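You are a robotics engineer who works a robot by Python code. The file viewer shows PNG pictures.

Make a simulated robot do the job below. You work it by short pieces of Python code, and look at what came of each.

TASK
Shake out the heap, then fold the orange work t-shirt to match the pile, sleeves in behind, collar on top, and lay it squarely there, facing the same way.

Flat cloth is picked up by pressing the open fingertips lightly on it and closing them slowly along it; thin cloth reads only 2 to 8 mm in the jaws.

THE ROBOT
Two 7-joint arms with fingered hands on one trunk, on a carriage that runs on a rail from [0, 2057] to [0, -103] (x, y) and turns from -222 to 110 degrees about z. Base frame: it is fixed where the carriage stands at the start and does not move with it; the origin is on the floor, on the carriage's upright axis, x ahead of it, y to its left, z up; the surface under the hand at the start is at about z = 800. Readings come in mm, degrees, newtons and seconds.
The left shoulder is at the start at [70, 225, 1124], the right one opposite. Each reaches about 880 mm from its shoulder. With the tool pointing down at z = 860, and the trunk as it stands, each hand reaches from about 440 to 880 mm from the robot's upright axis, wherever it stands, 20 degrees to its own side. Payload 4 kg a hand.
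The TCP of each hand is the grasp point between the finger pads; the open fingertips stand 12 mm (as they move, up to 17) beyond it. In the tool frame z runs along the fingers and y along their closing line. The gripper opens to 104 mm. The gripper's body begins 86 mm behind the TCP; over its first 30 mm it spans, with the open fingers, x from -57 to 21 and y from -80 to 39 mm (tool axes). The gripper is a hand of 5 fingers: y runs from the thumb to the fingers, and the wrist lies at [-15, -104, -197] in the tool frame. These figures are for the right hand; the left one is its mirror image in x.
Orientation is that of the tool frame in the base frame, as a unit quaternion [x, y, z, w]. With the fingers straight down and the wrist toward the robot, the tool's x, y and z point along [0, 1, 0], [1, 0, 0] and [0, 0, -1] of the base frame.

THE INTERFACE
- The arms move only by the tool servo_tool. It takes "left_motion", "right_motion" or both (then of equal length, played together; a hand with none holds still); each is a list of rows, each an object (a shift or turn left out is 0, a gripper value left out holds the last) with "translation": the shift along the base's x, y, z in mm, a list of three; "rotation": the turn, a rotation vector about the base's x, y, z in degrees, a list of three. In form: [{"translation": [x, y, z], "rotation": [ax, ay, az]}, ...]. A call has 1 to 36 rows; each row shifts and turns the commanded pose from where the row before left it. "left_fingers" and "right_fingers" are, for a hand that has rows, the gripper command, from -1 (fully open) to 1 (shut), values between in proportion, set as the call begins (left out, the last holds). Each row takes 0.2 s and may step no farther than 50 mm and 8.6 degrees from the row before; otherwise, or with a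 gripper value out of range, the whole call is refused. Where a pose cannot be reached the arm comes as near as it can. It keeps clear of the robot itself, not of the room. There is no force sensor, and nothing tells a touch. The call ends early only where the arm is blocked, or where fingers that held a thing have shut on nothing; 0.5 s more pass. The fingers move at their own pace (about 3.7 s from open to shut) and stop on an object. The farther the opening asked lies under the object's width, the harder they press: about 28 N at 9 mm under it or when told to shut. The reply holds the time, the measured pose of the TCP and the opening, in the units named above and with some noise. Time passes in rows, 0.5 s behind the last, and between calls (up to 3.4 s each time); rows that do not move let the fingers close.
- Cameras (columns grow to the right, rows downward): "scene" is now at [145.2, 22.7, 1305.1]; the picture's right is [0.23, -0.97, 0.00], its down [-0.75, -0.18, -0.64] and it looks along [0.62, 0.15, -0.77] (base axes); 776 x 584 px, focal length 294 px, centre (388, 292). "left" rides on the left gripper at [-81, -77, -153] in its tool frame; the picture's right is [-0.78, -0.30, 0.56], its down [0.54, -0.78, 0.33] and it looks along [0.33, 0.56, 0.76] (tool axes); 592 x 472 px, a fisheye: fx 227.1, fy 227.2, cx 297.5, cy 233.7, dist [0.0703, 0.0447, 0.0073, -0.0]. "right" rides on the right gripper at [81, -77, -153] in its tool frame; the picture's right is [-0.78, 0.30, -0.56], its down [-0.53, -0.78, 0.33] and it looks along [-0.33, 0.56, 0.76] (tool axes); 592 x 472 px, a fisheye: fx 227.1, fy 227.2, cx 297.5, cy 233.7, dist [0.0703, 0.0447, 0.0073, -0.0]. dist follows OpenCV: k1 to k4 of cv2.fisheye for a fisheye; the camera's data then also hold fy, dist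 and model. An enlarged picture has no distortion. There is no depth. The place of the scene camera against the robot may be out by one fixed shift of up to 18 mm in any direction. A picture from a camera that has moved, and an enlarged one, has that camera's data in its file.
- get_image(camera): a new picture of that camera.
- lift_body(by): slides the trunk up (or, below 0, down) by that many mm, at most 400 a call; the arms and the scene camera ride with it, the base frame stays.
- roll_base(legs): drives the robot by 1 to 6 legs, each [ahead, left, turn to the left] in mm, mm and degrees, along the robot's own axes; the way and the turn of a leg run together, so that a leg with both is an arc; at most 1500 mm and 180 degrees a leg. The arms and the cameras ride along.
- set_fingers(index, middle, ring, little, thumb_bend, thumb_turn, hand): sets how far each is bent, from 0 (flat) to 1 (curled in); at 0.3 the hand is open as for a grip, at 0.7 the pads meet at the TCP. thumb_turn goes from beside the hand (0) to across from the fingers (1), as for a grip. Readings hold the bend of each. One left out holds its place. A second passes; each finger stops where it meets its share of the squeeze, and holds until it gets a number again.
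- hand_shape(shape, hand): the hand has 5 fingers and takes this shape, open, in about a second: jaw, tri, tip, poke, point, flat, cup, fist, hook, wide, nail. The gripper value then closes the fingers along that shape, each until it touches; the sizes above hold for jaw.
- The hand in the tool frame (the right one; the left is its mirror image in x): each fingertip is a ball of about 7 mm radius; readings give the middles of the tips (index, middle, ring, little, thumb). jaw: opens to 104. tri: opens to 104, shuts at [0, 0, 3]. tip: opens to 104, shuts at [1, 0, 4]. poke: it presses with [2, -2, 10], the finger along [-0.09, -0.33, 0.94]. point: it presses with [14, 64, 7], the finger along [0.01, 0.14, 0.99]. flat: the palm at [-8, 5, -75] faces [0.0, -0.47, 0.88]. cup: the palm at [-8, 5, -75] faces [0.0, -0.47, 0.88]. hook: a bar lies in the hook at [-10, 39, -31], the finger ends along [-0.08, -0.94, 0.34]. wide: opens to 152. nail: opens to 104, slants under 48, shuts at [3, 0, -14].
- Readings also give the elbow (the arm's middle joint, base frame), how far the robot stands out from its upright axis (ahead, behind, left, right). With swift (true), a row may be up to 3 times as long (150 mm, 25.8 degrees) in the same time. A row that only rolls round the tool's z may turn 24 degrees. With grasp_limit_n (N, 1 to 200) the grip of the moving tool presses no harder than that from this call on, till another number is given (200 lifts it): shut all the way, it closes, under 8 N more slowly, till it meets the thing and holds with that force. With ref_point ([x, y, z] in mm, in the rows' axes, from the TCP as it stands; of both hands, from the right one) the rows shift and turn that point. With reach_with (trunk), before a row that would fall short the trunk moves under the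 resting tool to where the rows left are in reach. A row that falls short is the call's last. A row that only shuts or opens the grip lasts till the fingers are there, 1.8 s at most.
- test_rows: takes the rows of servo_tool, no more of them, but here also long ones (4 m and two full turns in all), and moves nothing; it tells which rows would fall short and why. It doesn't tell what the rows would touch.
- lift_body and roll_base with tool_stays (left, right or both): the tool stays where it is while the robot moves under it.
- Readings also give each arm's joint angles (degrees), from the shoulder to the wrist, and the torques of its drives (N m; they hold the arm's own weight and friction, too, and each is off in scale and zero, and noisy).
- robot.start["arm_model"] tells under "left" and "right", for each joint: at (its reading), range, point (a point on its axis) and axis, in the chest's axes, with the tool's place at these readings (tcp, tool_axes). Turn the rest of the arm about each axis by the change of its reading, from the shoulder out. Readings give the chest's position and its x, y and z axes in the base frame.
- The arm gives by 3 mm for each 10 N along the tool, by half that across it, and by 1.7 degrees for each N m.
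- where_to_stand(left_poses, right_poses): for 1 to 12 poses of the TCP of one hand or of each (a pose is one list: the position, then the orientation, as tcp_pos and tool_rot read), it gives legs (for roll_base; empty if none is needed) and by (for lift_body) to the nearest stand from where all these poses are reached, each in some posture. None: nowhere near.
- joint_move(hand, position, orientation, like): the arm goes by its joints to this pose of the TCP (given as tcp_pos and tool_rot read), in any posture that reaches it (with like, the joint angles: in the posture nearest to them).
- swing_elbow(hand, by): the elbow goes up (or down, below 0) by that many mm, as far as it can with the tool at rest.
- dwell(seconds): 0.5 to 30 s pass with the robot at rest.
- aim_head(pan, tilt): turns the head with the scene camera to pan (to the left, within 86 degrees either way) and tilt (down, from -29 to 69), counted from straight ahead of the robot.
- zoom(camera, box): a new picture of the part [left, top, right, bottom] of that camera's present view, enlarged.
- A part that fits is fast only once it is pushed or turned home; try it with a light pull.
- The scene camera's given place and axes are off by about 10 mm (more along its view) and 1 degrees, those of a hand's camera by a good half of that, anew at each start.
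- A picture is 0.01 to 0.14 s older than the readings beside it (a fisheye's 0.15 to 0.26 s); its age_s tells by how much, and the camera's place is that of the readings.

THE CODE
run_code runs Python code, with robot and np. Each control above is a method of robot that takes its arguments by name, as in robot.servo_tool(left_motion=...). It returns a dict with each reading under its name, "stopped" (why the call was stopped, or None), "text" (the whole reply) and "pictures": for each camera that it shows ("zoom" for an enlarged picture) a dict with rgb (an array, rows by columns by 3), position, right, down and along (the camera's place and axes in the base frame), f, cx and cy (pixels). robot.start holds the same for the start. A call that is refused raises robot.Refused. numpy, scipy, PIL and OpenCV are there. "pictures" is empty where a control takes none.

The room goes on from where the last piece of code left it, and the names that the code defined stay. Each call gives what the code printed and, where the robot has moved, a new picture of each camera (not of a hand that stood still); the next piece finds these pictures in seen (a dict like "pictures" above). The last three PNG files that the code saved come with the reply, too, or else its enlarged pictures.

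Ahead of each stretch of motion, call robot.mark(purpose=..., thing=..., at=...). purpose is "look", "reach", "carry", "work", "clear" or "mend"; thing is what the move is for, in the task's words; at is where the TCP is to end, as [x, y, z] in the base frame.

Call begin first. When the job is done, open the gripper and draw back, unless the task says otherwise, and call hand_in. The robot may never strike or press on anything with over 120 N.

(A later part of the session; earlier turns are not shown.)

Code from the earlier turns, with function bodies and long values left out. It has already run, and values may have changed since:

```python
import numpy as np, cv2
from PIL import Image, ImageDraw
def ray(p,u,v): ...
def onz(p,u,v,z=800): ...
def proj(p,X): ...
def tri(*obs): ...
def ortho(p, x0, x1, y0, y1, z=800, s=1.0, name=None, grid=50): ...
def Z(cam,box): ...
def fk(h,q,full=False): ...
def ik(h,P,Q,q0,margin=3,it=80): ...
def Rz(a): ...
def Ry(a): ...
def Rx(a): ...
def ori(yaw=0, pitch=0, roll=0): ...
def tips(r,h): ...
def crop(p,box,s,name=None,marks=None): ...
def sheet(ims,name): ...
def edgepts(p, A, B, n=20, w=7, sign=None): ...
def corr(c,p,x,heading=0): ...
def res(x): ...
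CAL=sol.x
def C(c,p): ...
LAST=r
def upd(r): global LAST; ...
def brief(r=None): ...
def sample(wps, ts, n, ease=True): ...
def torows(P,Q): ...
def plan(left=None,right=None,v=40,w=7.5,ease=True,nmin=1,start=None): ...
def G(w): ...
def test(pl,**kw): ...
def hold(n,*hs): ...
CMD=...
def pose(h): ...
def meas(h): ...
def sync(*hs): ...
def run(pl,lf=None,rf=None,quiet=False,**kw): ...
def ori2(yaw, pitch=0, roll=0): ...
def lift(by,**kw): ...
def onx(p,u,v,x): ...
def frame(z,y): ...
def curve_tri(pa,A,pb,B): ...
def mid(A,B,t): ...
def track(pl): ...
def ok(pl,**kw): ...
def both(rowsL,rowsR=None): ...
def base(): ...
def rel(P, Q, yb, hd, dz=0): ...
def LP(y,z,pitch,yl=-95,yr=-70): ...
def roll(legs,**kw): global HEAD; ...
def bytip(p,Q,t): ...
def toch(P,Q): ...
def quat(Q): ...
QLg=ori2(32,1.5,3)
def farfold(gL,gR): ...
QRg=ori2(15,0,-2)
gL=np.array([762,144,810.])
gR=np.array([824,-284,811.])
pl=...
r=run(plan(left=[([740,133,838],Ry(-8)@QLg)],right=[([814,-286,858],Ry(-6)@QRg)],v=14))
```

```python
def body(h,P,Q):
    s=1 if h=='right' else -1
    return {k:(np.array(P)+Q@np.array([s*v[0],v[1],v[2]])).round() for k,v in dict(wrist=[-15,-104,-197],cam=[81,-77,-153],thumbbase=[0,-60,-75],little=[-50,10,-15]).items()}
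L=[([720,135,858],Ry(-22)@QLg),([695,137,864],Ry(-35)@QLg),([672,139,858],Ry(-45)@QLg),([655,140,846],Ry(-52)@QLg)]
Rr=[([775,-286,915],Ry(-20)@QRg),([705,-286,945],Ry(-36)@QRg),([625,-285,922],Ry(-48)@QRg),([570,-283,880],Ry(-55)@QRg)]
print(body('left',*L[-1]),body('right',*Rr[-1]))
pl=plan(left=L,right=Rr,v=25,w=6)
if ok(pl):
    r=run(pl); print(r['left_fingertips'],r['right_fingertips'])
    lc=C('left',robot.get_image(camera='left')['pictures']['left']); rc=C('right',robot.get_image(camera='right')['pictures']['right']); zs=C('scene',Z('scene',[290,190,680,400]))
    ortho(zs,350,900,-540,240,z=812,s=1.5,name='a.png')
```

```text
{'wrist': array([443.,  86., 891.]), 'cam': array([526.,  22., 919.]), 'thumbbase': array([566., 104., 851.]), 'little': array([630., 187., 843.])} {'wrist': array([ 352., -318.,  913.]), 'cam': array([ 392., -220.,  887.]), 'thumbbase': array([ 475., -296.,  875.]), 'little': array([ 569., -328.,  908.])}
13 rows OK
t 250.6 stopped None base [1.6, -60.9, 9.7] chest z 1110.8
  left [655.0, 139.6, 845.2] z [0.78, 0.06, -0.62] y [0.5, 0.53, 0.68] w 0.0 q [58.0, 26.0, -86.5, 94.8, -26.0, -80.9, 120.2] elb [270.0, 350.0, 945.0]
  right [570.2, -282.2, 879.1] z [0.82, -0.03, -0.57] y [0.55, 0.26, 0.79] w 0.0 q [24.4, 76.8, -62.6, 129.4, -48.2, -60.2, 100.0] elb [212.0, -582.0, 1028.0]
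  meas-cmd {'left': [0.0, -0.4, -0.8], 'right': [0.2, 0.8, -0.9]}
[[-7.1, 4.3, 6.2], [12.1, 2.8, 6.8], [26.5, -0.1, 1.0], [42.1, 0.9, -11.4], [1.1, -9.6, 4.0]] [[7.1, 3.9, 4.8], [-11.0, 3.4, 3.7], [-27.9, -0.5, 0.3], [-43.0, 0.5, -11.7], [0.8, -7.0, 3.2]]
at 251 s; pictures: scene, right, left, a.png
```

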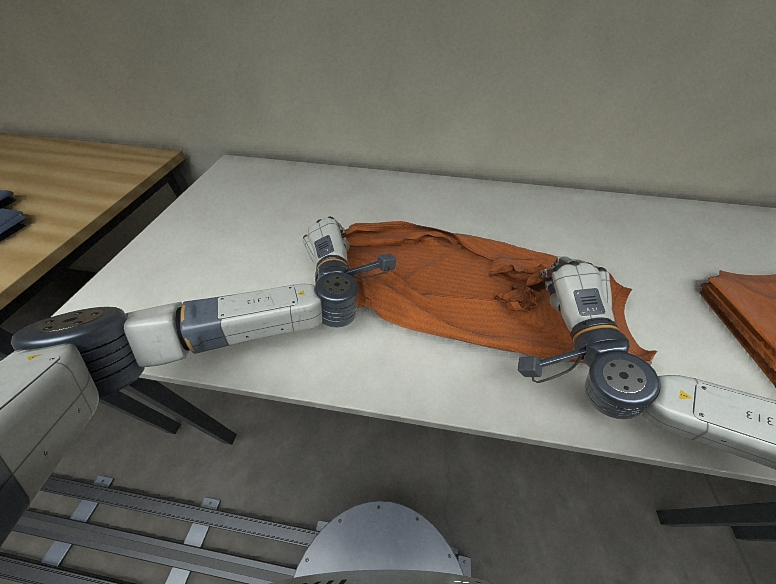

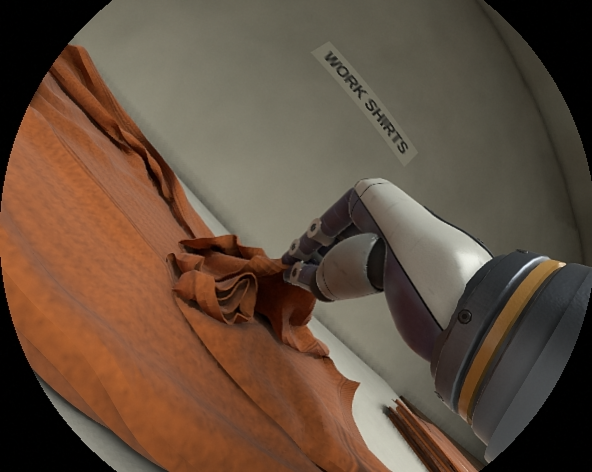

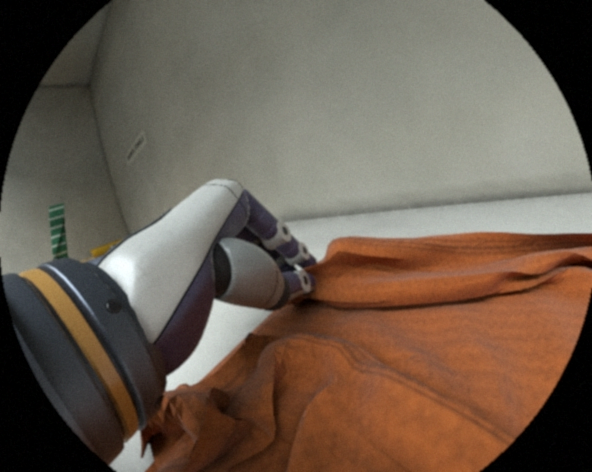

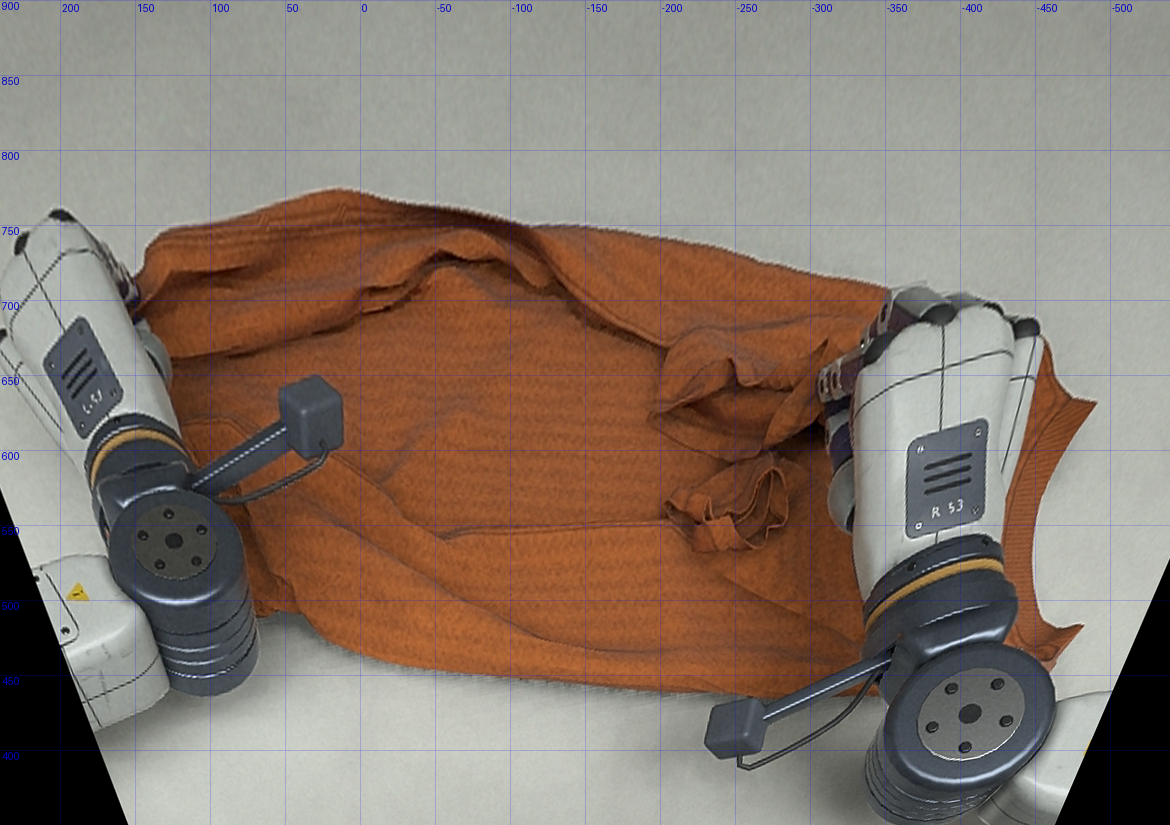

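```python
QL2=ori2(-35,55,0); QR2=ori2(-8,55,0)
L=[([645,150,872],mid(CMD['left'][1],QL2,.55)),([628,156,862],QL2)]
Rr=[([545,-293,880],mid(CMD['right'][1],QR2,.55)),([520,-300,868],QR2)]
print(body('left',*L[-1]),body('right',*Rr[-1]))
pl=plan(left=L,right=Rr,v=20,w=6)
if ok(pl):
    r=run(pl); print(r['left_fingertips'],r['right_fingertips'])
    zs=C('scene',Z('scene',[290,190,680,400]))
    ortho(zs,350,900,-540,240,z=812,s=1.5,name='a.png')
```

```text
{'wrist': array([456., 295., 890.]), 'cam': array([443., 187., 887.]), 'thumbbase': array([549., 211., 856.]), 'little': array([651., 201., 879.])} {'wrist': array([ 299., -284.,  896.]), 'cam': array([ 363., -196.,  893.]), 'thumbbase': array([ 425., -287.,  862.]), 'little': array([ 507., -349.,  885.])}
11 rows OK
t 256.7 stopped None base [1.6, -60.9, 9.7] chest z 1110.1
  left [628.6, 155.2, 860.2] z [0.67, -0.47, -0.58] y [0.47, -0.33, 0.82] w 0.0 q [33.7, 39.3, -44.5, 90.2, -38.8, 11.9, 88.9] elb [154.0, 405.0, 892.0]
  right [520.1, -299.7, 866.8] z [0.81, -0.11, -0.58] y [0.57, -0.08, 0.82] w 0.0 q [16.4, 72.2, -63.1, 135.5, -50.0, -83.3, 106.2] elb [205.0, -574.0, 997.0]
  meas-cmd {'left': [0.6, -0.8, -1.8], 'right': [0.1, 0.3, -1.2]}
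[[-7.1, 4.3, 6.2], [12.1, 2.8, 6.8], [26.5, -0.1, 1.0], [42.1, 0.9, -11.4], [-1.3, -10.1, 4.0]] [[6.8, 5.0, 4.8], [-11.0, 3.4, 3.7], [-27.9, -0.5, 0.3], [-43.0, 0.5, -11.7], [0.2, -5.5, 3.9]]
at 257 s; pictures: scene, right, left, a.png
```

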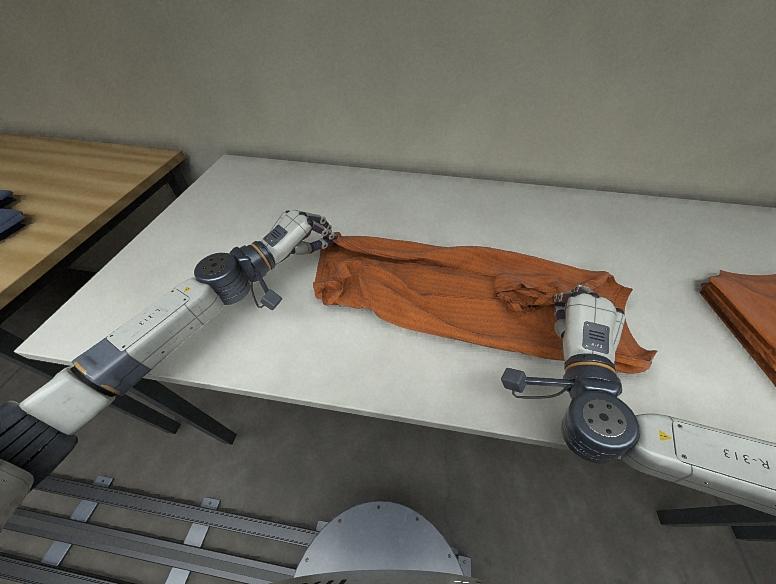

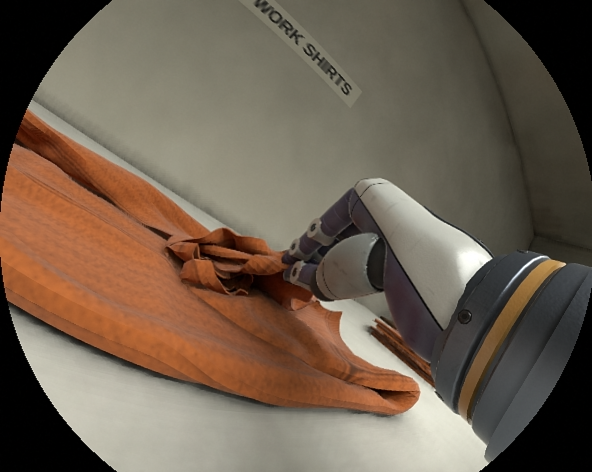

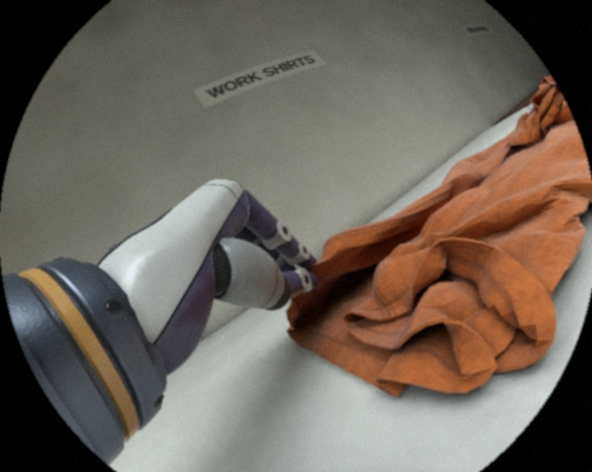

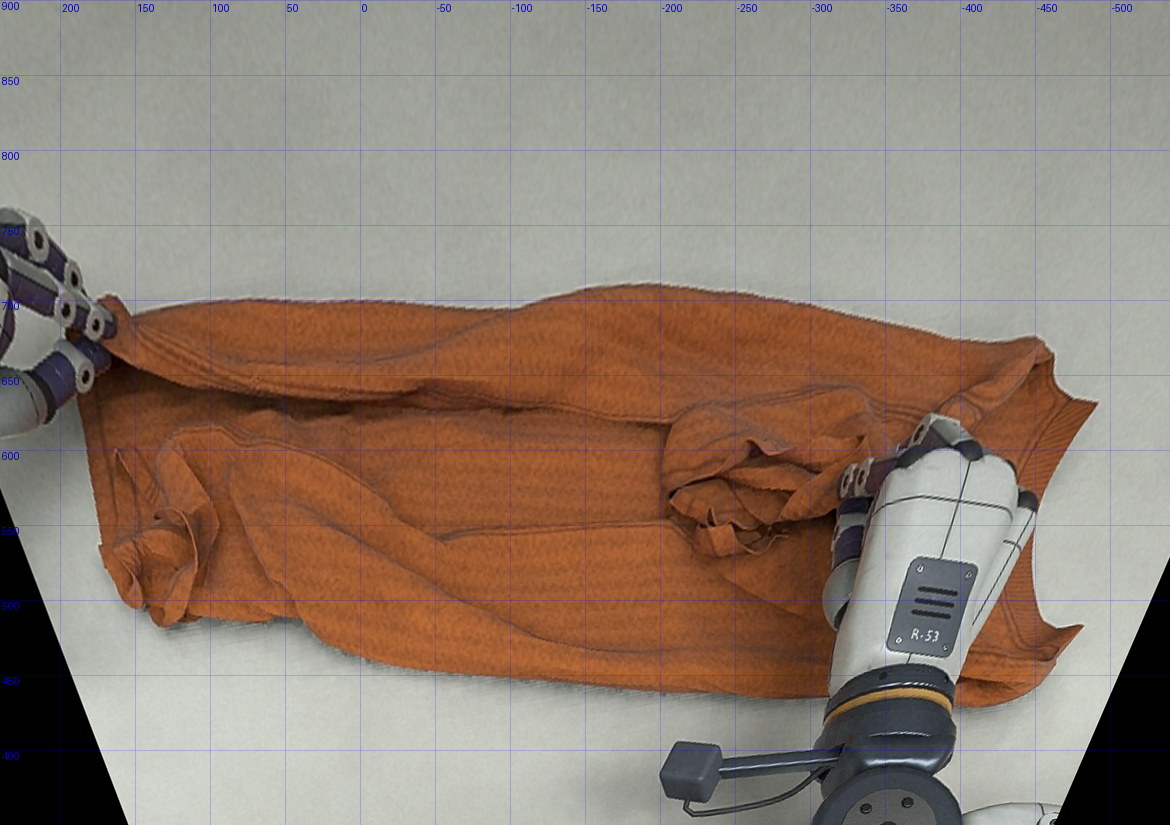

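```python
QL3=ori2(-35,53,0); QR3=ori2(-8,53,0)
pl=plan(left=[([625,156,850],QL3),([620,156,836],QL3)],right=[([535,-322,860],QR3),([538,-326,846],QR3)],v=12,w=6)
if ok(pl):
    r=run(pl); print(r['left_fingertips'],r['right_fingertips'])
    zs=C('scene',Z('scene',[290,190,680,400]))
    ortho(zs,350,900,-540,240,z=815,s=1.5,name='a.png')
```

```text
4 rows OK
t 258.4 stopped None base [1.6, -60.9, 9.7] chest z 1110.1
  left [620.4, 155.5, 834.9] z [0.66, -0.46, -0.6] y [0.49, -0.34, 0.8] w 0.0 q [31.4, 39.0, -44.2, 89.5, -38.9, 12.4, 87.2] elb [146.0, 402.0, 885.0]
  right [537.8, -326.0, 844.9] z [0.79, -0.11, -0.6] y [0.6, -0.08, 0.8] w 0.0 q [15.7, 74.8, -62.1, 130.4, -48.2, -78.3, 111.9] elb [202.0, -580.0, 1010.0]
  meas-cmd {'left': [0.4, -0.5, -1.1], 'right': [-0.2, 0.0, -1.1]}
[[-7.1, 4.3, 6.2], [12.1, 2.8, 6.8], [26.5, -0.1, 1.0], [42.1, 0.9, -11.4], [-1.3, -10.1, 4.0]] [[6.8, 5.0, 4.8], [-11.0, 3.4, 3.7], [-27.9, -0.5, 0.3], [-43.0, 0.5, -11.7], [0.2, -5.5, 3.9]]
at 258 s; pictures: scene, right, left, a.png
```

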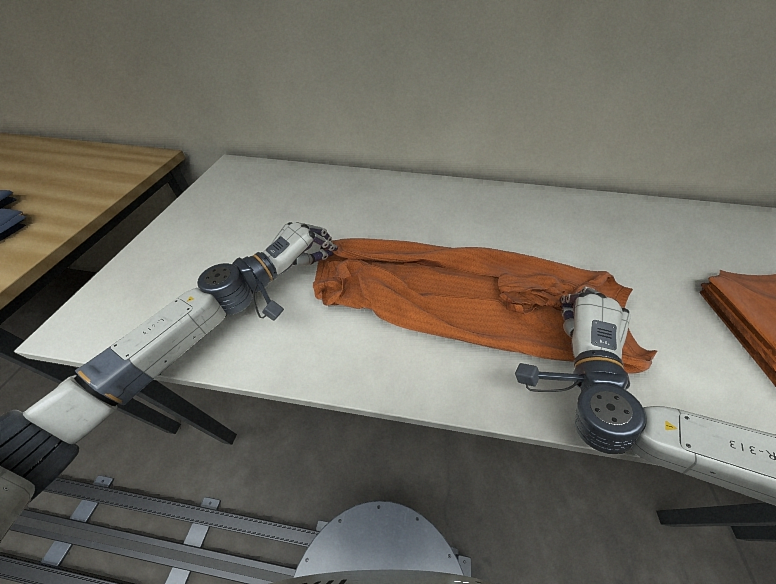

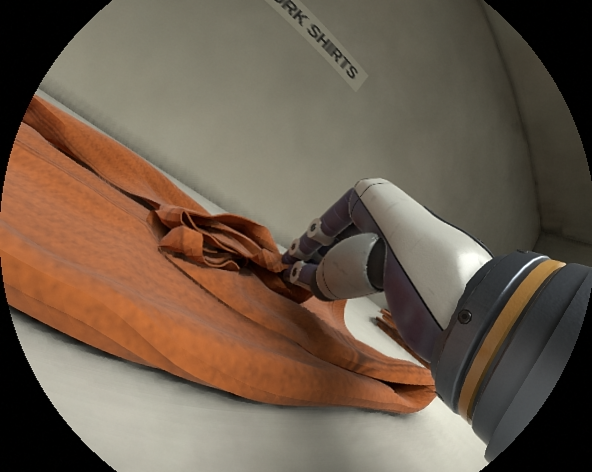

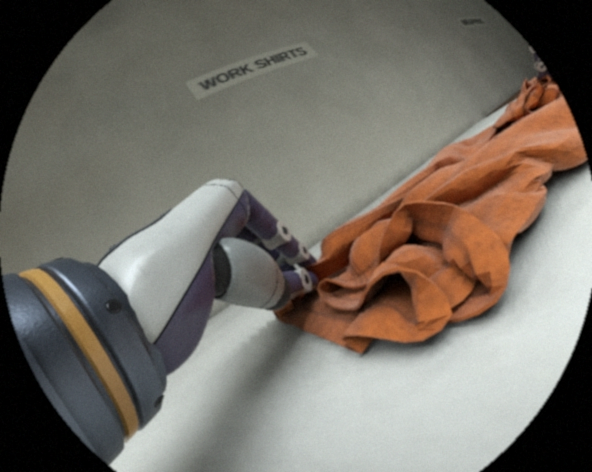

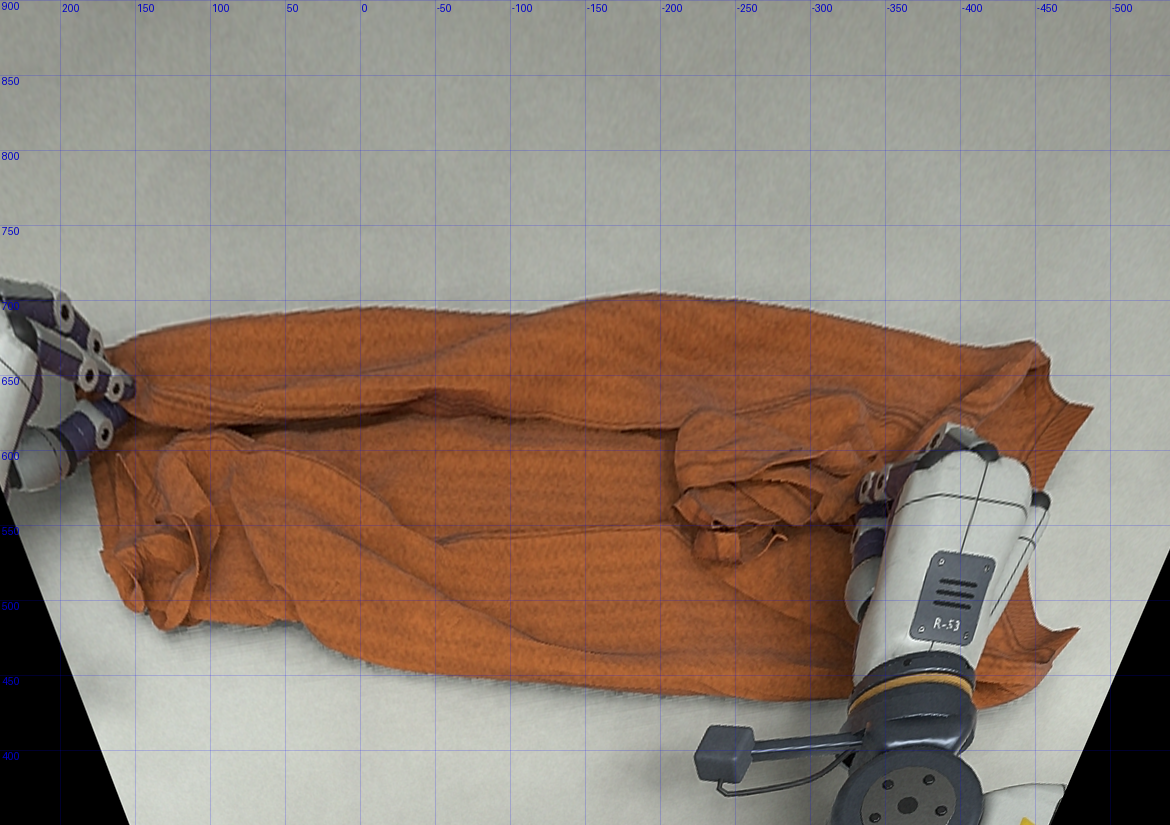

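```python
robot.mark(purpose='clear',thing='orange work t-shirt (far side)',at=[470,-420,960])
pL,pR=CMD['left'][0],CMD['right'][0]
pl=plan(left=[(pL-45*QL3[:,2]+[0,0,4],QL3),([540,260,950],ori2(-45,25,0))],right=[(pR-45*QR3[:,2]+[0,0,6],QR3),([500,-450,970],ori2(20,25,0))],v=25,w=6)
for m in pl: pl[m]=[{'translation':[0,0,1]}]*4+pl[m]
if ok(pl):
    r=run(pl,lf=G(30),rf=G(30))
    zs=C('scene',Z('scene',[290,190,680,400]))
    ortho(zs,350,800,-540,240,z=815,s=1.6,name='a.png')
```

```text
14 rows right hand would fall short: row 9 (row 9: joint 4 at its end (1 is at the shoulder); short by 20.0 mm and 6.0 degrees; another posture of the arm reaches the last pose; with reach_with the robot looks for a place from which the rows are in reach)
at 258 s; pictures: scene
```

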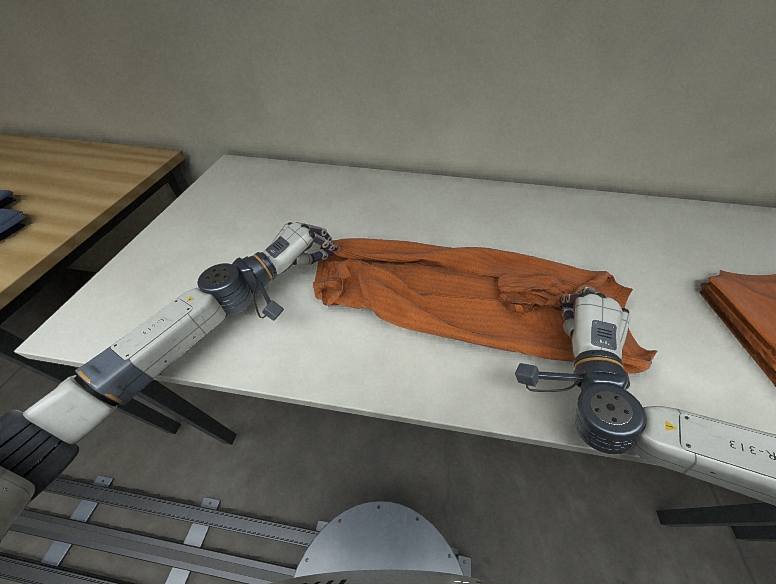

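```python
pl=plan(left=[(pL-45*QL3[:,2]+[0,0,4],QL3),([540,260,950],ori2(-45,25,0))],right=[(pR-30*QR3[:,2]+[0,-5,8],ori2(-5,48,0)),([560,-480,960],ori2(25,20,0))],v=25,w=6)
for m in pl: pl[m]=[{'translation':[0,0,1]}]*4+pl[m]
if ok(pl):
    r=run(pl,lf=G(30),rf=G(30))
    zs=C('scene',Z('scene',[290,190,680,400]))
    ortho(zs,350,800,-540,240,z=815,s=1.6,name='a.png')
```

```text
15 rows OK
t 261.8 stopped None base [1.6, -60.9, 9.7] chest z 1110.7
  left [539.9, 259.7, 952.8] z [0.3, -0.3, -0.91] y [0.64, -0.64, 0.42] w 30.7 q [88.2, 67.5, -91.6, 100.6, -53.7, 32.4, 136.4] elb [122.0, 503.0, 1105.0]
  right [559.8, -480.2, 963.4] z [0.31, 0.14, -0.94] y [0.85, 0.4, 0.34] w 31.8 q [27.3, 114.1, -47.1, 106.5, -24.5, 18.6, 123.5] elb [118.0, -587.0, 1229.0]
  meas-cmd {'left': [-0.1, -0.3, -1.2], 'right': [-0.2, -0.2, -0.6]}
at 262 s; pictures: scene, right, left, a.png
```

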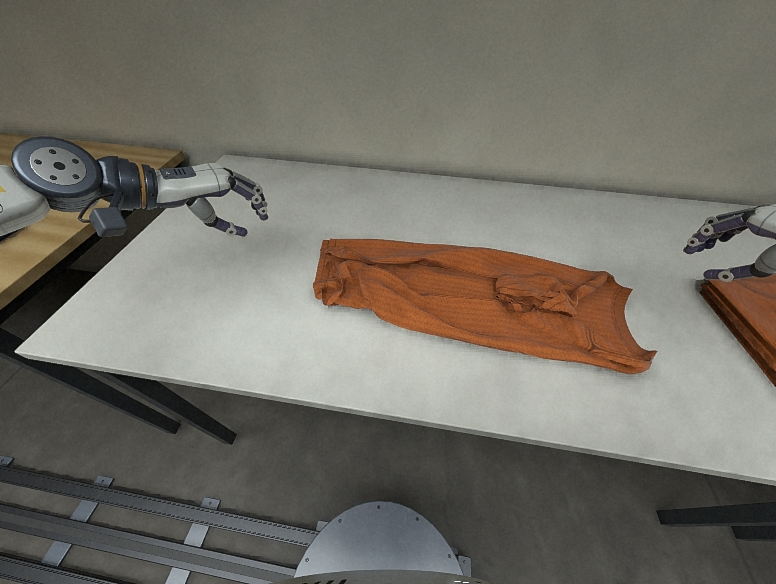

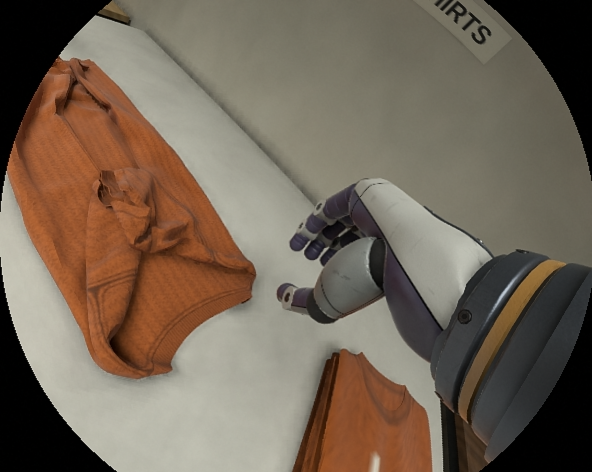

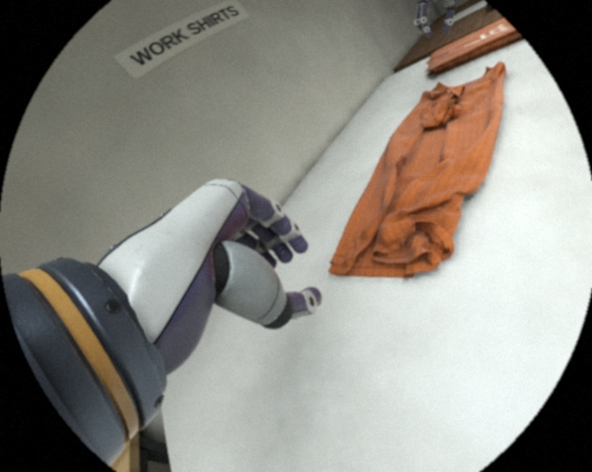

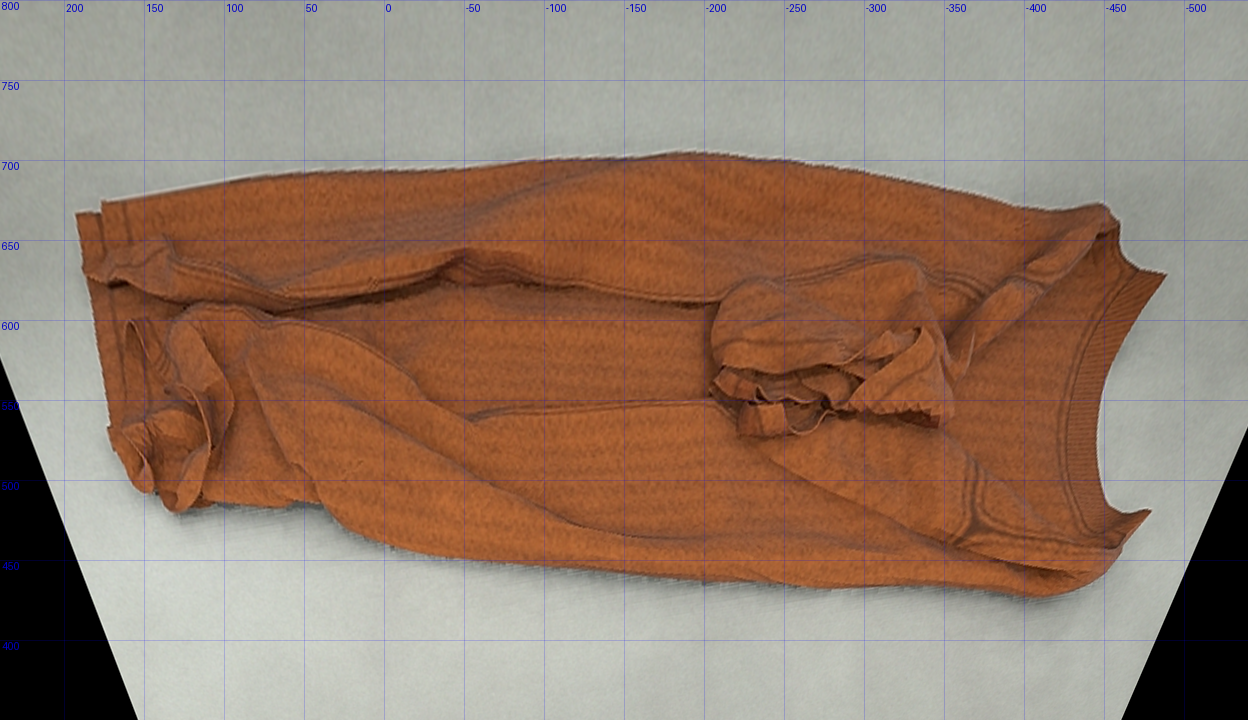

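```python
r=robot.get_image(camera='scene')
print(r.keys())
print(r['text'][:3000])
```

```text
dict_keys(['stopped', 'text', 'taken', 'pictures'])
taken
at 262 s; pictures: none, as the robot has not moved
```

```python
p=C('scene',r['pictures']['scene']) if 'scene' in r['pictures'] else None
print(r['pictures'].keys())
Image.fromarray(r['pictures']['scene']['rgb']).resize((1164,876)).save('s.png')
zz=C('scene',Z('scene',[120,120,700,556]))
ortho(zz,300,900,-650,350,z=805,s=1.3,name='o.png')
print(p['position'])
```

```text
dict_keys(['scene'])
[ 159.   -37.5 1280.6]
at 262 s; pictures: s.png, o.png
```

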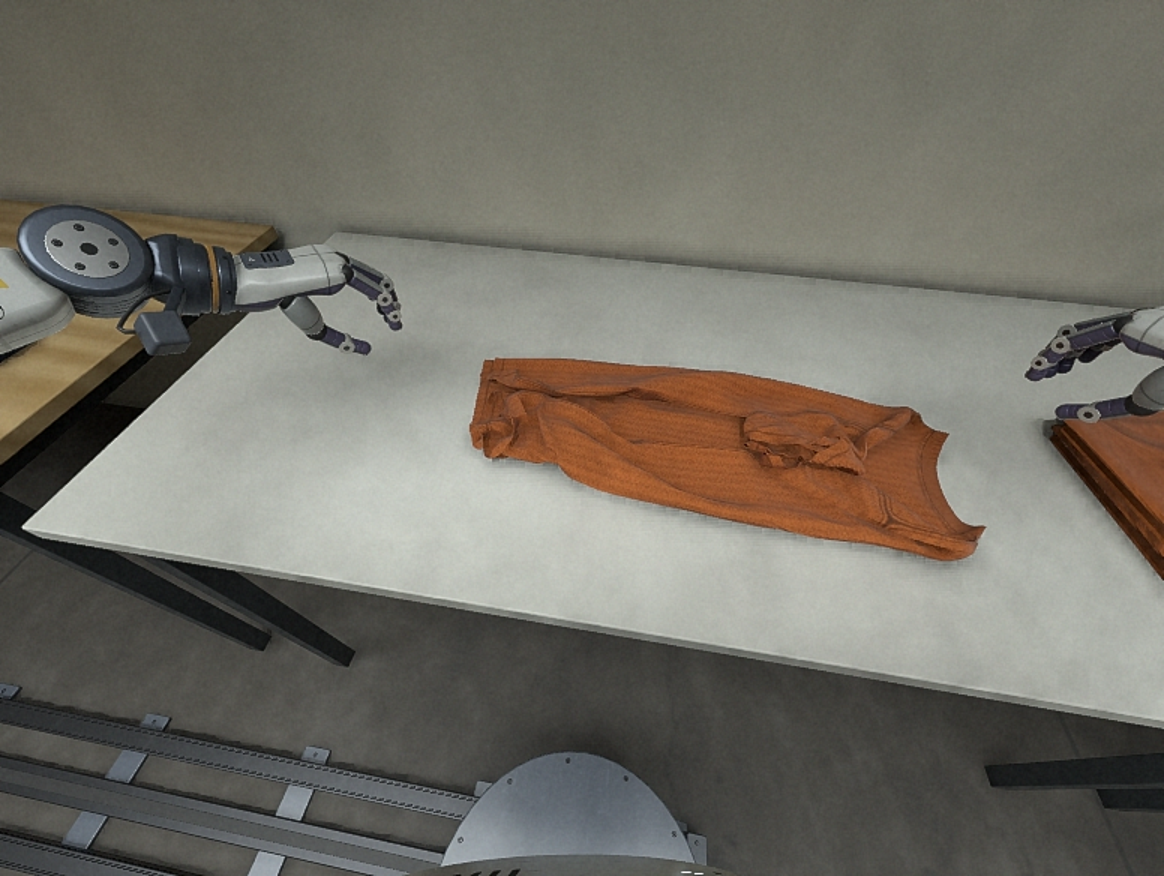

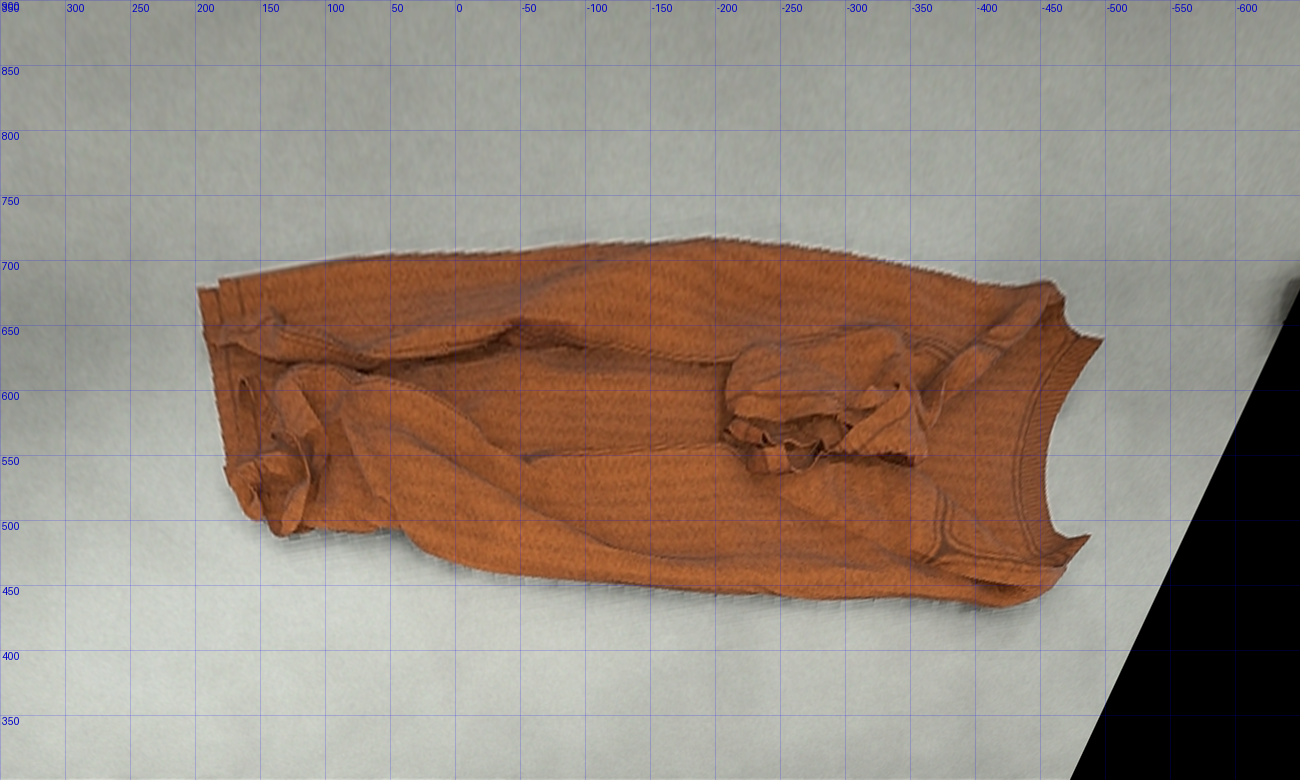

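```python
z1=Z('scene',[290,215,420,325]); Image.fromarray(z1['rgb']).save('z1.png')
pl_=robot.get_image(camera='left')['pictures']['left']
Image.fromarray(pl_['rgb']).save('l.png')
pc=C('left',pl_)
uv=proj(pc,np.array([[580,120,810.]]));print(uv, pc['position'])
u,v=uv[0]
z2=Z('left',[max(0,u-90),max(0,v-72),min(592,u+90),min(472,v+72)]); Image.fromarray(z2['rgb']).save('z2.png')
print(CAL)
```

```text
[[393.1 239.6]] [ 395.1  300.7 1056. ]
[    4.4     2.3     1.2     1.2     1.3     0.2    -4.1     4.4     4.6
    -0.4     0.1    -0.3    -0.1     4.7     3.4    -0.2    -0.      0.1
    16.     -2.2    -6.    796.2   300.2     0.2   651.9 -1060.1]
at 262 s; pictures: z1.png, l.png, z2.png
```

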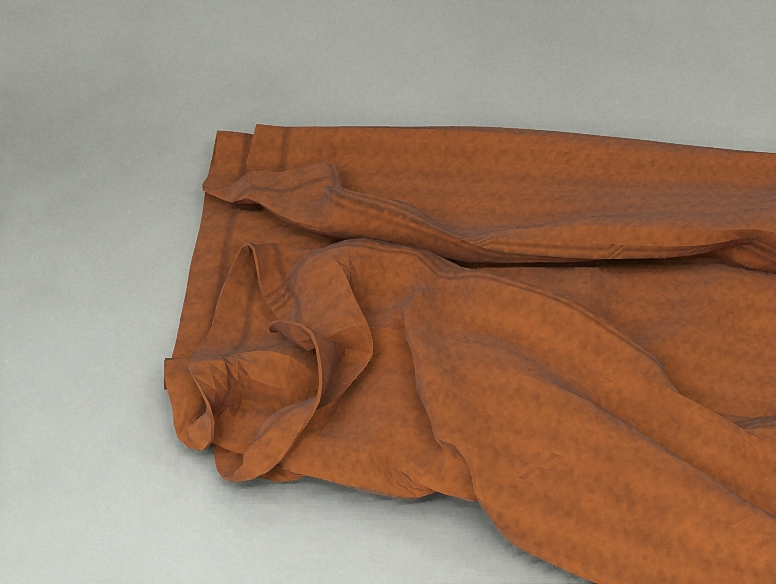

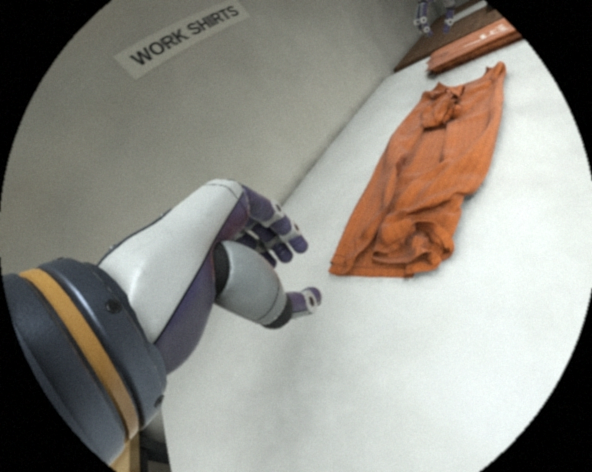

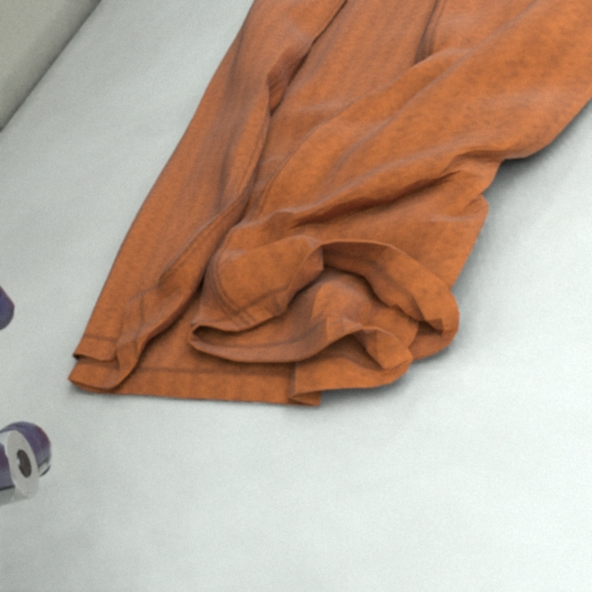

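```python
print(robot.start['arm_model'])
s1=C('scene',z1); l2=C('left',z2)
pairs={'far back corner':((217,131),(68,377)),'far front corner':((256,124),(73,354)),'pleat bottom':((165,389),(319,406)),'pleat top':((164,359),(288,398)),
'seam':((247,244),(190,327)),'flapcorner':((204,186),(116,348)),'frontloop':((240,482),(458,322)),'backloop':((200,451),(412,360)),'near edge dent':((478,500),(500,162))}
for k,(a,b) in pairs.items():
    print(k,tri((s1,*a),(l2,*b)), onz(s1,*a,803).round(), onz(l2,*b,803).round())
```

```text
{'left': {'at': [67.8, 53.91, -35.01, 107.17, 61.02, -99.71, 34.72], 'range': [[-66.0, 170.0], [-23.0, 147.0], [-147.0, 147.0], [2.0, 144.0], [-164.0, 164.0], [-115.0, 115.0], [-172.0, 172.0]], 'point': [[70.0, 155.0, 0.0], [70.0, 225.0, 0.0], [125.6, 307.4, -22.7], [270.2, 493.0, -64.0], [340.8, 448.9, -1.0], [459.3, 326.8, 134.5], [492.5, 326.7, 90.6]], 'axis': [[0.0, -1.0, 0.0], [0.3778, 0.0, 0.9259], [-0.5455, -0.8081, 0.2225], [0.396, -0.4825, -0.7813], [-0.5448, 0.5614, -0.6229], [-0.4548, -0.8219, -0.3431], [-0.6025, 0.0002, 0.7981]], 'slides': [False, False, False, False, False, False, False], 'tcp': [563.9, 311.7, -62.6], 'tool_axes': [[0.0003, 1.0, -0.0001], [1.0, -0.0003, 0.0009], [0.0009, -0.0001, -1.0]]}, 'right': {'at': [72.39, 42.54, -46.66, 106.52, -125.72, 99.71, -134.34], 'range': [[-66.0, 170.0], [-23.0, 147.0], [-147.0, 147.0], [2.0, 144.0], [-164.0, 164.0], [-115.0, 115.0], [-172.0, 172.0]], 'point': [[70.0, -155.0, 0.0], [70.0, -225.0, 0.0], [141.6, -294.0, -22.7], [322.3, -444.2, -65.7], [385.5, -381.8, -11.0], [483.2, -228.2, 108.3], [516.2, -228.2, 64.3]], 'axis': [[0.0, -1.0, 0.0], [-0.3025, 0.0, -0.9531], [0.7023, -0.6761, -0.2229], [-0.2223, -0.5057, 0.8335], [0.4487, 0.706, 0.548], [-0.5729, 0.6978, -0.4299], [0.6003, 0.0002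, -0.7997]], 'slides': [False, False, False, False, False, False, False], 'tcp': [587.2, -213.2, -89.2], 'tool_axes': [[-0.0013, 1.0, -0.0007], [1.0, 0.0013, -0.0018], [-0.0018, -0.0007, -1.0]]}}
far back corner (array([669.6, 193.9, 812.7]), [0.6, 0.6]) [679. 198. 803.] [682. 189. 803.]
far front corner (array([676.5, 177.7, 813.1]), [0.3, 0.3]) [687. 182. 803.] [689. 173. 803.]
pleat bottom (array([529. , 174. , 801.7]), [0.7, 0.7]) [527. 173. 803.] [529. 174. 803.]
pleat top (array([539.3, 176.4, 808.2]), [1.0, 1.0]) [542. 179. 803.] [543. 173. 803.]
seam (array([592.3, 155.4, 824.9]), [1.4, 1.4]) [611. 164. 803.] [613. 141. 803.]
flapcorner (array([619.3, 180.6, 832.7]), [4.6, 4.6]) [643. 193. 803.] [657. 163. 803.]
frontloop (array([485.2, 128.6, 809.7]), [1.7, 1.7]) [488. 131. 803.] [489. 123. 803.]
backloop (array([497.2, 148.3, 808.3]), [1.2, 1.2]) [500. 150. 803.] [501. 144. 803.]
near edge dent (array([488.9,  39. , 812.9]), [1.0, 1.0]) [495.  41. 803.] [494.  28. 803.]
at 262 s; pictures: none, as the robot has not moved
```

```python
def chst(P,Q,yb,hd,cz):
    M=Rz(-hd); return M@(np.array(P,float)-[0,yb,0])-[0,0,cz],M@Q
def follow(h,wps,st,q0,n=4,show=False):
    q=np.array(q0,float); worst=0; qs=[]
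    for i in range(len(wps)):
        for t in (np.linspace(0,1,n+1)[1:] if i else [1]):
            A=wps[max(i-1,0)];B=wps[i]
            P=np.array(A[0])*(1-t)+np.array(B[0])*t; Q=mid(A[1],B[1],t)
            q,e=ik(h,*chst(P,Q,*st),q); worst=max(worst,e)
        qs.append(q.round())
        if show: print(h,np.round(B[0]),q.round(),round(e,1))
    return worst,np.array(qs)
def foldpath(ry0=85,ly0=-25,ly1=-70,lp1=5):
    Rp=[((652,155,812),ori2(ry0,0,3)),((651,100,875),ori2(ry0,5)),((650,-20,985),ori2(85,12)),((649,-160,1075),ori2(82,25)),((648,-320,985),ori2(80,40)),((648,-435,838),ori2(80,50))]
    Lp=[((492,119,810),ori2(ly0,5,0)),((470,80,870),ori2(-40,5)),((464,-30,975),ori2(-60,10)),((463,-165,1065),ori2(ly1,15)),((462,-320,980),ori2(ly1,10)),((462,-435,832),ori2(ly1,lp1))]
    return Lp,Rp
Lp,Rp=foldpath()
q0=[40,60,-65,130,60,-55,10]
for yb in(-103,-61):
  for hd in(5,10,15,20):
    for cz in(1050,1111,1180):
        a,qa=follow('left',Lp,(yb,hd,cz),q0); b,qb=follow('right',Rp,(yb,hd,cz),q0)
        print(yb,hd,cz,round(a,1),round(b,1),'elbow min',qa[:,3].min(),qb[:,3].min(),'q6',np.abs(qa[:,5]).max(),np.abs(qb[:,5]).max())
```

```text
-103 5 1050 38.6 19.6 elbow min 65.0 15.0 q6 75.0 97.0
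-103 5 1111 42.0 24.2 elbow min 63.0 5.0 q6 71.0 109.0
-103 5 1180 47.2 34.2 elbow min 58.0 14.0 q6 66.0 95.0
-103 10 1050 92.8 15.0 elbow min 65.0 10.0 q6 75.0 100.0
-103 10 1111 94.7 20.5 elbow min 62.0 15.0 q6 71.0 105.0
-103 10 1180 97.3 38.1 elbow min 58.0 5.0 q6 65.0 107.0
-103 15 1050 103.9 0.4 elbow min 68.0 31.0 q6 76.0 98.0
-103 15 1111 142.4 0.3 elbow min 63.0 24.0 q6 70.0 102.0
-103 15 1180 143.8 27.2 elbow min 59.0 5.0 q6 65.0 110.0
-103 20 1050 126.4 0.3 elbow min 73.0 44.0 q6 76.0 96.0
-103 20 1111 139.5 0.2 elbow min 67.0 33.0 q6 71.0 100.0
-103 20 1180 187.2 30.3 elbow min 60.0 10.0 q6 66.0 108.0
-61 5 1050 66.7 9.7 elbow min 64.0 5.0 q6 77.0 112.0
-61 5 1111 105.1 35.1 elbow min 59.0 13.0 q6 72.0 105.0
-61 5 1180 108.2 46.2 elbow min 54.0 5.0 q6 67.0 107.0
-61 10 1050 112.9 1.7 elbow min 67.0 7.0 q6 77.0 112.0
-61 10 1111 118.6 18.2 elbow min 62.0 5.0 q6 71.0 112.0
-61 10 1180 145.1 39.2 elbow min 56.0 5.0 q6 66.0 109.0
-61 15 1050 139.8 0.3 elbow min 67.0 22.0 q6 77.0 109.0
-61 15 1111 192.7 9.8 elbow min 61.0 5.0 q6 71.0 112.0
-61 15 1180 188.6 32.7 elbow min 58.0 20.0 q6 66.0 105.0
-61 20 1050 145.2 0.3 elbow min 72.0 28.0 q6 76.0 106.0
-61 20 1111 161.2 5.1 elbow min 68.0 8.0 q6 71.0 112.0
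-61 20 1180 237.0 28.4 elbow min 58.0 20.0 q6 66.0 106.0
at 262 s; pictures: none, as the robot has not moved
```

```python
for st in[(-103,15,1080),(-103,-10,1080),(-103,-20,1080)]:
    print(st); follow('left',Lp,st,q0,show=True); follow('right',Rp,st,q0,show=True)
```

```text
(-103, 15, 1080)
left [492 119 810] [ 53.  43. -59. 114.  51. -64.  23.] 0.0
left [470  80 870] [ 60.  41. -58. 117.  66. -68.  12.] 0.0
left [464 -30 975] [ 72.  25. -56. 111.  80. -73.   3.] 0.0
left [ 463 -165 1065] [ 83.   5. -55.  97.  83. -73.   4.] 0.0
left [ 462 -320  980] [ 82. -17. -69.  80.  71. -65.   8.] 0.0
left [ 462 -435  832] [ 73. -20. -87.  65.  65. -49.  15.] 124.0
right [652 155 812] [ 76.  -6. -61.  29.  84. -66. -44.] 0.4
right [651 100 875] [ 74.  11. -59.  57.  84. -67. -34.] 0.0
right [650 -20 985] [ 76.  29. -50.  74.  93. -76. -32.] 0.0
right [ 649 -160 1075] [ 72.  47. -35.  80. 108. -79. -37.] 0.0
right [ 648 -320  985] [ 42.  62. -17.  75. 131. -77. -66.] 0.1
right [ 648 -435  838] [  38.   54.  -14.   36.  136. -100.  -97.] 0.0
(-103, -10, 1080)
left [492 119 810] [ 36.  87. -52. 133.  48. -46.  45.] 0.0
left [470  80 870] [ 43.  86. -47. 136.  69. -51.  25.] 0.0
left [464 -30 975] [ 61.  62. -41. 131.  84. -70.  14.] 0.0
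left [ 463 -165 1065] [ 78.  35. -47. 119.  81. -77.  19.] 0.0
left [ 462 -320  980] [ 78.  12. -63. 103.  63. -73.  25.] 0.0
left [ 462 -435  832] [ 70.  -6. -76.  78.  52. -61.  21.] 0.0
right [652 155 812] [ 75. -20. -79.  39.  93. -46. -42.] 86.2
right [651 100 875] [ 85. -20. -84.  32. 111. -53. -50.] 42.8
right [650 -20 985] [ 97. -12. -87.  28. 133. -69. -61.] 0.3
right [ 649 -160 1075] [ 98.  12. -79.  46. 139. -70. -60.] 0.0
right [ 648 -320  985] [ 82.  28. -70.  44. 148. -78. -81.] 0.1
right [ 648 -435  838] [  72.   20.  -65.    5.  152. -101. -107.] 32.5
(-103, -20, 1080)
left [492 119 810] [ 34. 107. -62. 137.  36. -31.  64.] 0.2
left [470  80 870] [ 24. 115. -43. 141.  65. -24.  37.] 0.1
left [464 -30 975] [  3. 110.   5. 138. 100. -34.  12.] 0.4
left [ 463 -165 1065] [-23. 131.  41. 126. 119. -25.  10.] 0.0
left [ 462 -320  980] [-63. 144.  72. 117.  76. -34.  46.] 31.0
left [ 462 -435  832] [-63. 144.  57. 124.  36. -25.  81.] 180.9
right [652 155 812] [ 75. -20. -85.  42.  90. -40. -34.] 175.5
right [651 100 875] [ 89. -20. -99.  47. 126. -36. -49.] 91.7
right [650 -20 985] [ 95. -20. -84.  28. 130. -64. -61.] 29.3
right [ 649 -160 1075] [102. -16. -86.   7. 151. -85. -75.] 1.2
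right [ 648 -320  985] [ 88.  -0. -80.   7. 157. -92. -91.] 2.6
right [ 648 -435  838] [  72.   16.  -76.   20.  161.  -89. -104.] 55.1
at 262 s; pictures: none, as the robot has not moved
```

```python
seeds=[[40,60,-65,130,60,-55,10],[20,40,-60,110,60,-55,10],[60,20,-80,120,100,-70,30],[10,90,-40,130,100,-60,-20],[88,67.5,-92,101,-54,32,136],[0,30,-30,100,20,-60,60],[30,10,-90,110,140,-80,-30]]
def anyik(h,P,Q,st):
    out=[]
    for s in seeds:
        q,e=ik(h,*chst(P,Q,*st),s,margin=5,it=60)
        if e<1:
            p,_,pts,_=fk(h,q,True); M=Rz(st[1]); el=M@pts[3]+[0,st[0],st[2]]; wr=M@pts[5]+[0,st[0],st[2]]
            d=min(np.linalg.norm((pts[3]*(1-t)+pts[5]*t)[:2]) for t in np.linspace(0,1,6))
            out.append((round(d),q.round().tolist(),el.round().tolist()))
    return sorted(out,reverse=True)
for yc in(-490,):
  for p_ in(30,50):
    for st in[(-103,-30,1200),(-103,-45,1200),(-103,-60,1200),(-103,-45,1300),(-103,-60,1100),(0,-60,1200)]:
        a=anyik('left',(288,yc+105,806),ori2(-15,p_),st); b=anyik('right',(288,yc-105,806),ori2(0,p_),st)
        print(p_,st,'L',a[:1],'R',b[:1])
print({k:v for k,v in LAST.items() if 'stand' in k or 'out' in k})
```

```text
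30 (-103, -30, 1200) L [(204, [23.0, -4.0, -88.0, 96.0, -45.0, -109.0, 87.0], [269.0, -46.0, 890.0])] R [(517, [49.0, 75.0, -96.0, 108.0, -76.0, -19.0, 144.0], [-145.0, -653.0, 1129.0])]
30 (-103, -45, 1200) L [(204, [13.0, 4.0, -73.0, 104.0, -56.0, -110.0, 83.0], [268.0, -49.0, 869.0])] R [(512, [59.0, 56.0, -99.0, 100.0, -68.0, -9.0, 136.0], [-175.0, -627.0, 1090.0])]
30 (-103, -60, 1200) L [(204, [1.0, 8.0, -59.0, 112.0, -65.0, -110.0, 82.0], [266.0, -49.0, 861.0])] R [(501, [67.0, 35.0, -105.0, 88.0, 77.0, 5.0, -7.0], [-181.0, -594.0, 1080.0])]
30 (-103, -45, 1300) L [(221, [21.0, 5.0, -87.0, 86.0, -42.0, -109.0, 106.0], [302.0, -72.0, 982.0])] R [(505, [47.0, 47.0, -95.0, 82.0, 70.0, 15.0, -8.0], [-147.0, -604.0, 1130.0])]
30 (-103, -60, 1100) L [(190, [0.0, -0.0, -54.0, 124.0, -75.0, -110.0, 60.0], [222.0, -71.0, 760.0])] R [(510, [93.0, 34.0, -125.0, 99.0, -67.0, -12.0, 156.0], [-167.0, -617.0, 1103.0])]
30 (0, -60, 1200) L [(339, [84.0, -10.0, -137.0, 94.0, 56.0, -109.0, 163.0], [329.0, -271.0, 1153.0])] R [(495, [54.0, 30.0, -75.0, 65.0, -47.0, 24.0, 101.0], [-169.0, -465.0, 1024.0])]
50 (-103, -30, 1200) L [(185, [22.0, -5.0, -96.0, 84.0, -63.0, -110.0, 94.0], [258.0, -49.0, 888.0])] R [(505, [1.0, 65.0, -46.0, 99.0, 55.0, 31.0, -3.0], [-188.0, -603.0, 1043.0])]
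50 (-103, -45, 1200) L [(186, [12.0, 3.0, -80.0, 92.0, -74.0, -110.0, 90.0], [261.0, -49.0, 868.0])] R [(505, [43.0, 54.0, -88.0, 91.0, 61.0, 31.0, -3.0], [-190.0, -602.0, 1041.0])]
50 (-103, -60, 1200) L [(187, [1.0, 8.0, -65.0, 99.0, -83.0, -110.0, 89.0], [263.0, -50.0, 861.0])] R [(495, [59.0, 34.0, -106.0, 79.0, 61.0, 33.0, 4.0], [-185.0, -579.0, 1045.0])]
50 (-103, -45, 1300) L [(190, [15.0, -0.0, -88.0, 70.0, -63.0, -110.0, 111.0], [256.0, -74.0, 973.0])] R [(496, [42.0, 42.0, -100.0, 69.0, 60.0, 46.0, 1.0], [-133.0, -587.0, 1100.0])]
50 (-103, -60, 1100) L [(187, [2.0, 6.0, -63.0, 115.0, -89.0, -110.0, 70.0], [256.0, -62.0, 761.0])] R [(502, [66.0, 42.0, -100.0, 95.0, 68.0, 20.0, -0.0], [-221.0, -592.0, 987.0])]
50 (0, -60, 1200) L [(245, [16.0, -1.0, -66.0, 82.0, -72.0, -110.0, 92.0], [261.0, -49.0, 876.0])] R [(495, [58.0, 28.0, -96.0, 55.0, 30.0, 40.0, 37.0], [-156.0, -470.0, 1033.0])]
{"left joints allow a turn about the tool's z of": [330.0, -10.0], "right joints allow a turn about the tool's z of": [60.0, -340.0], 'stands out': [640.0, 230.0, 2320.0, 630.0]}
at 262 s; pictures: none, as the robot has not moved
```

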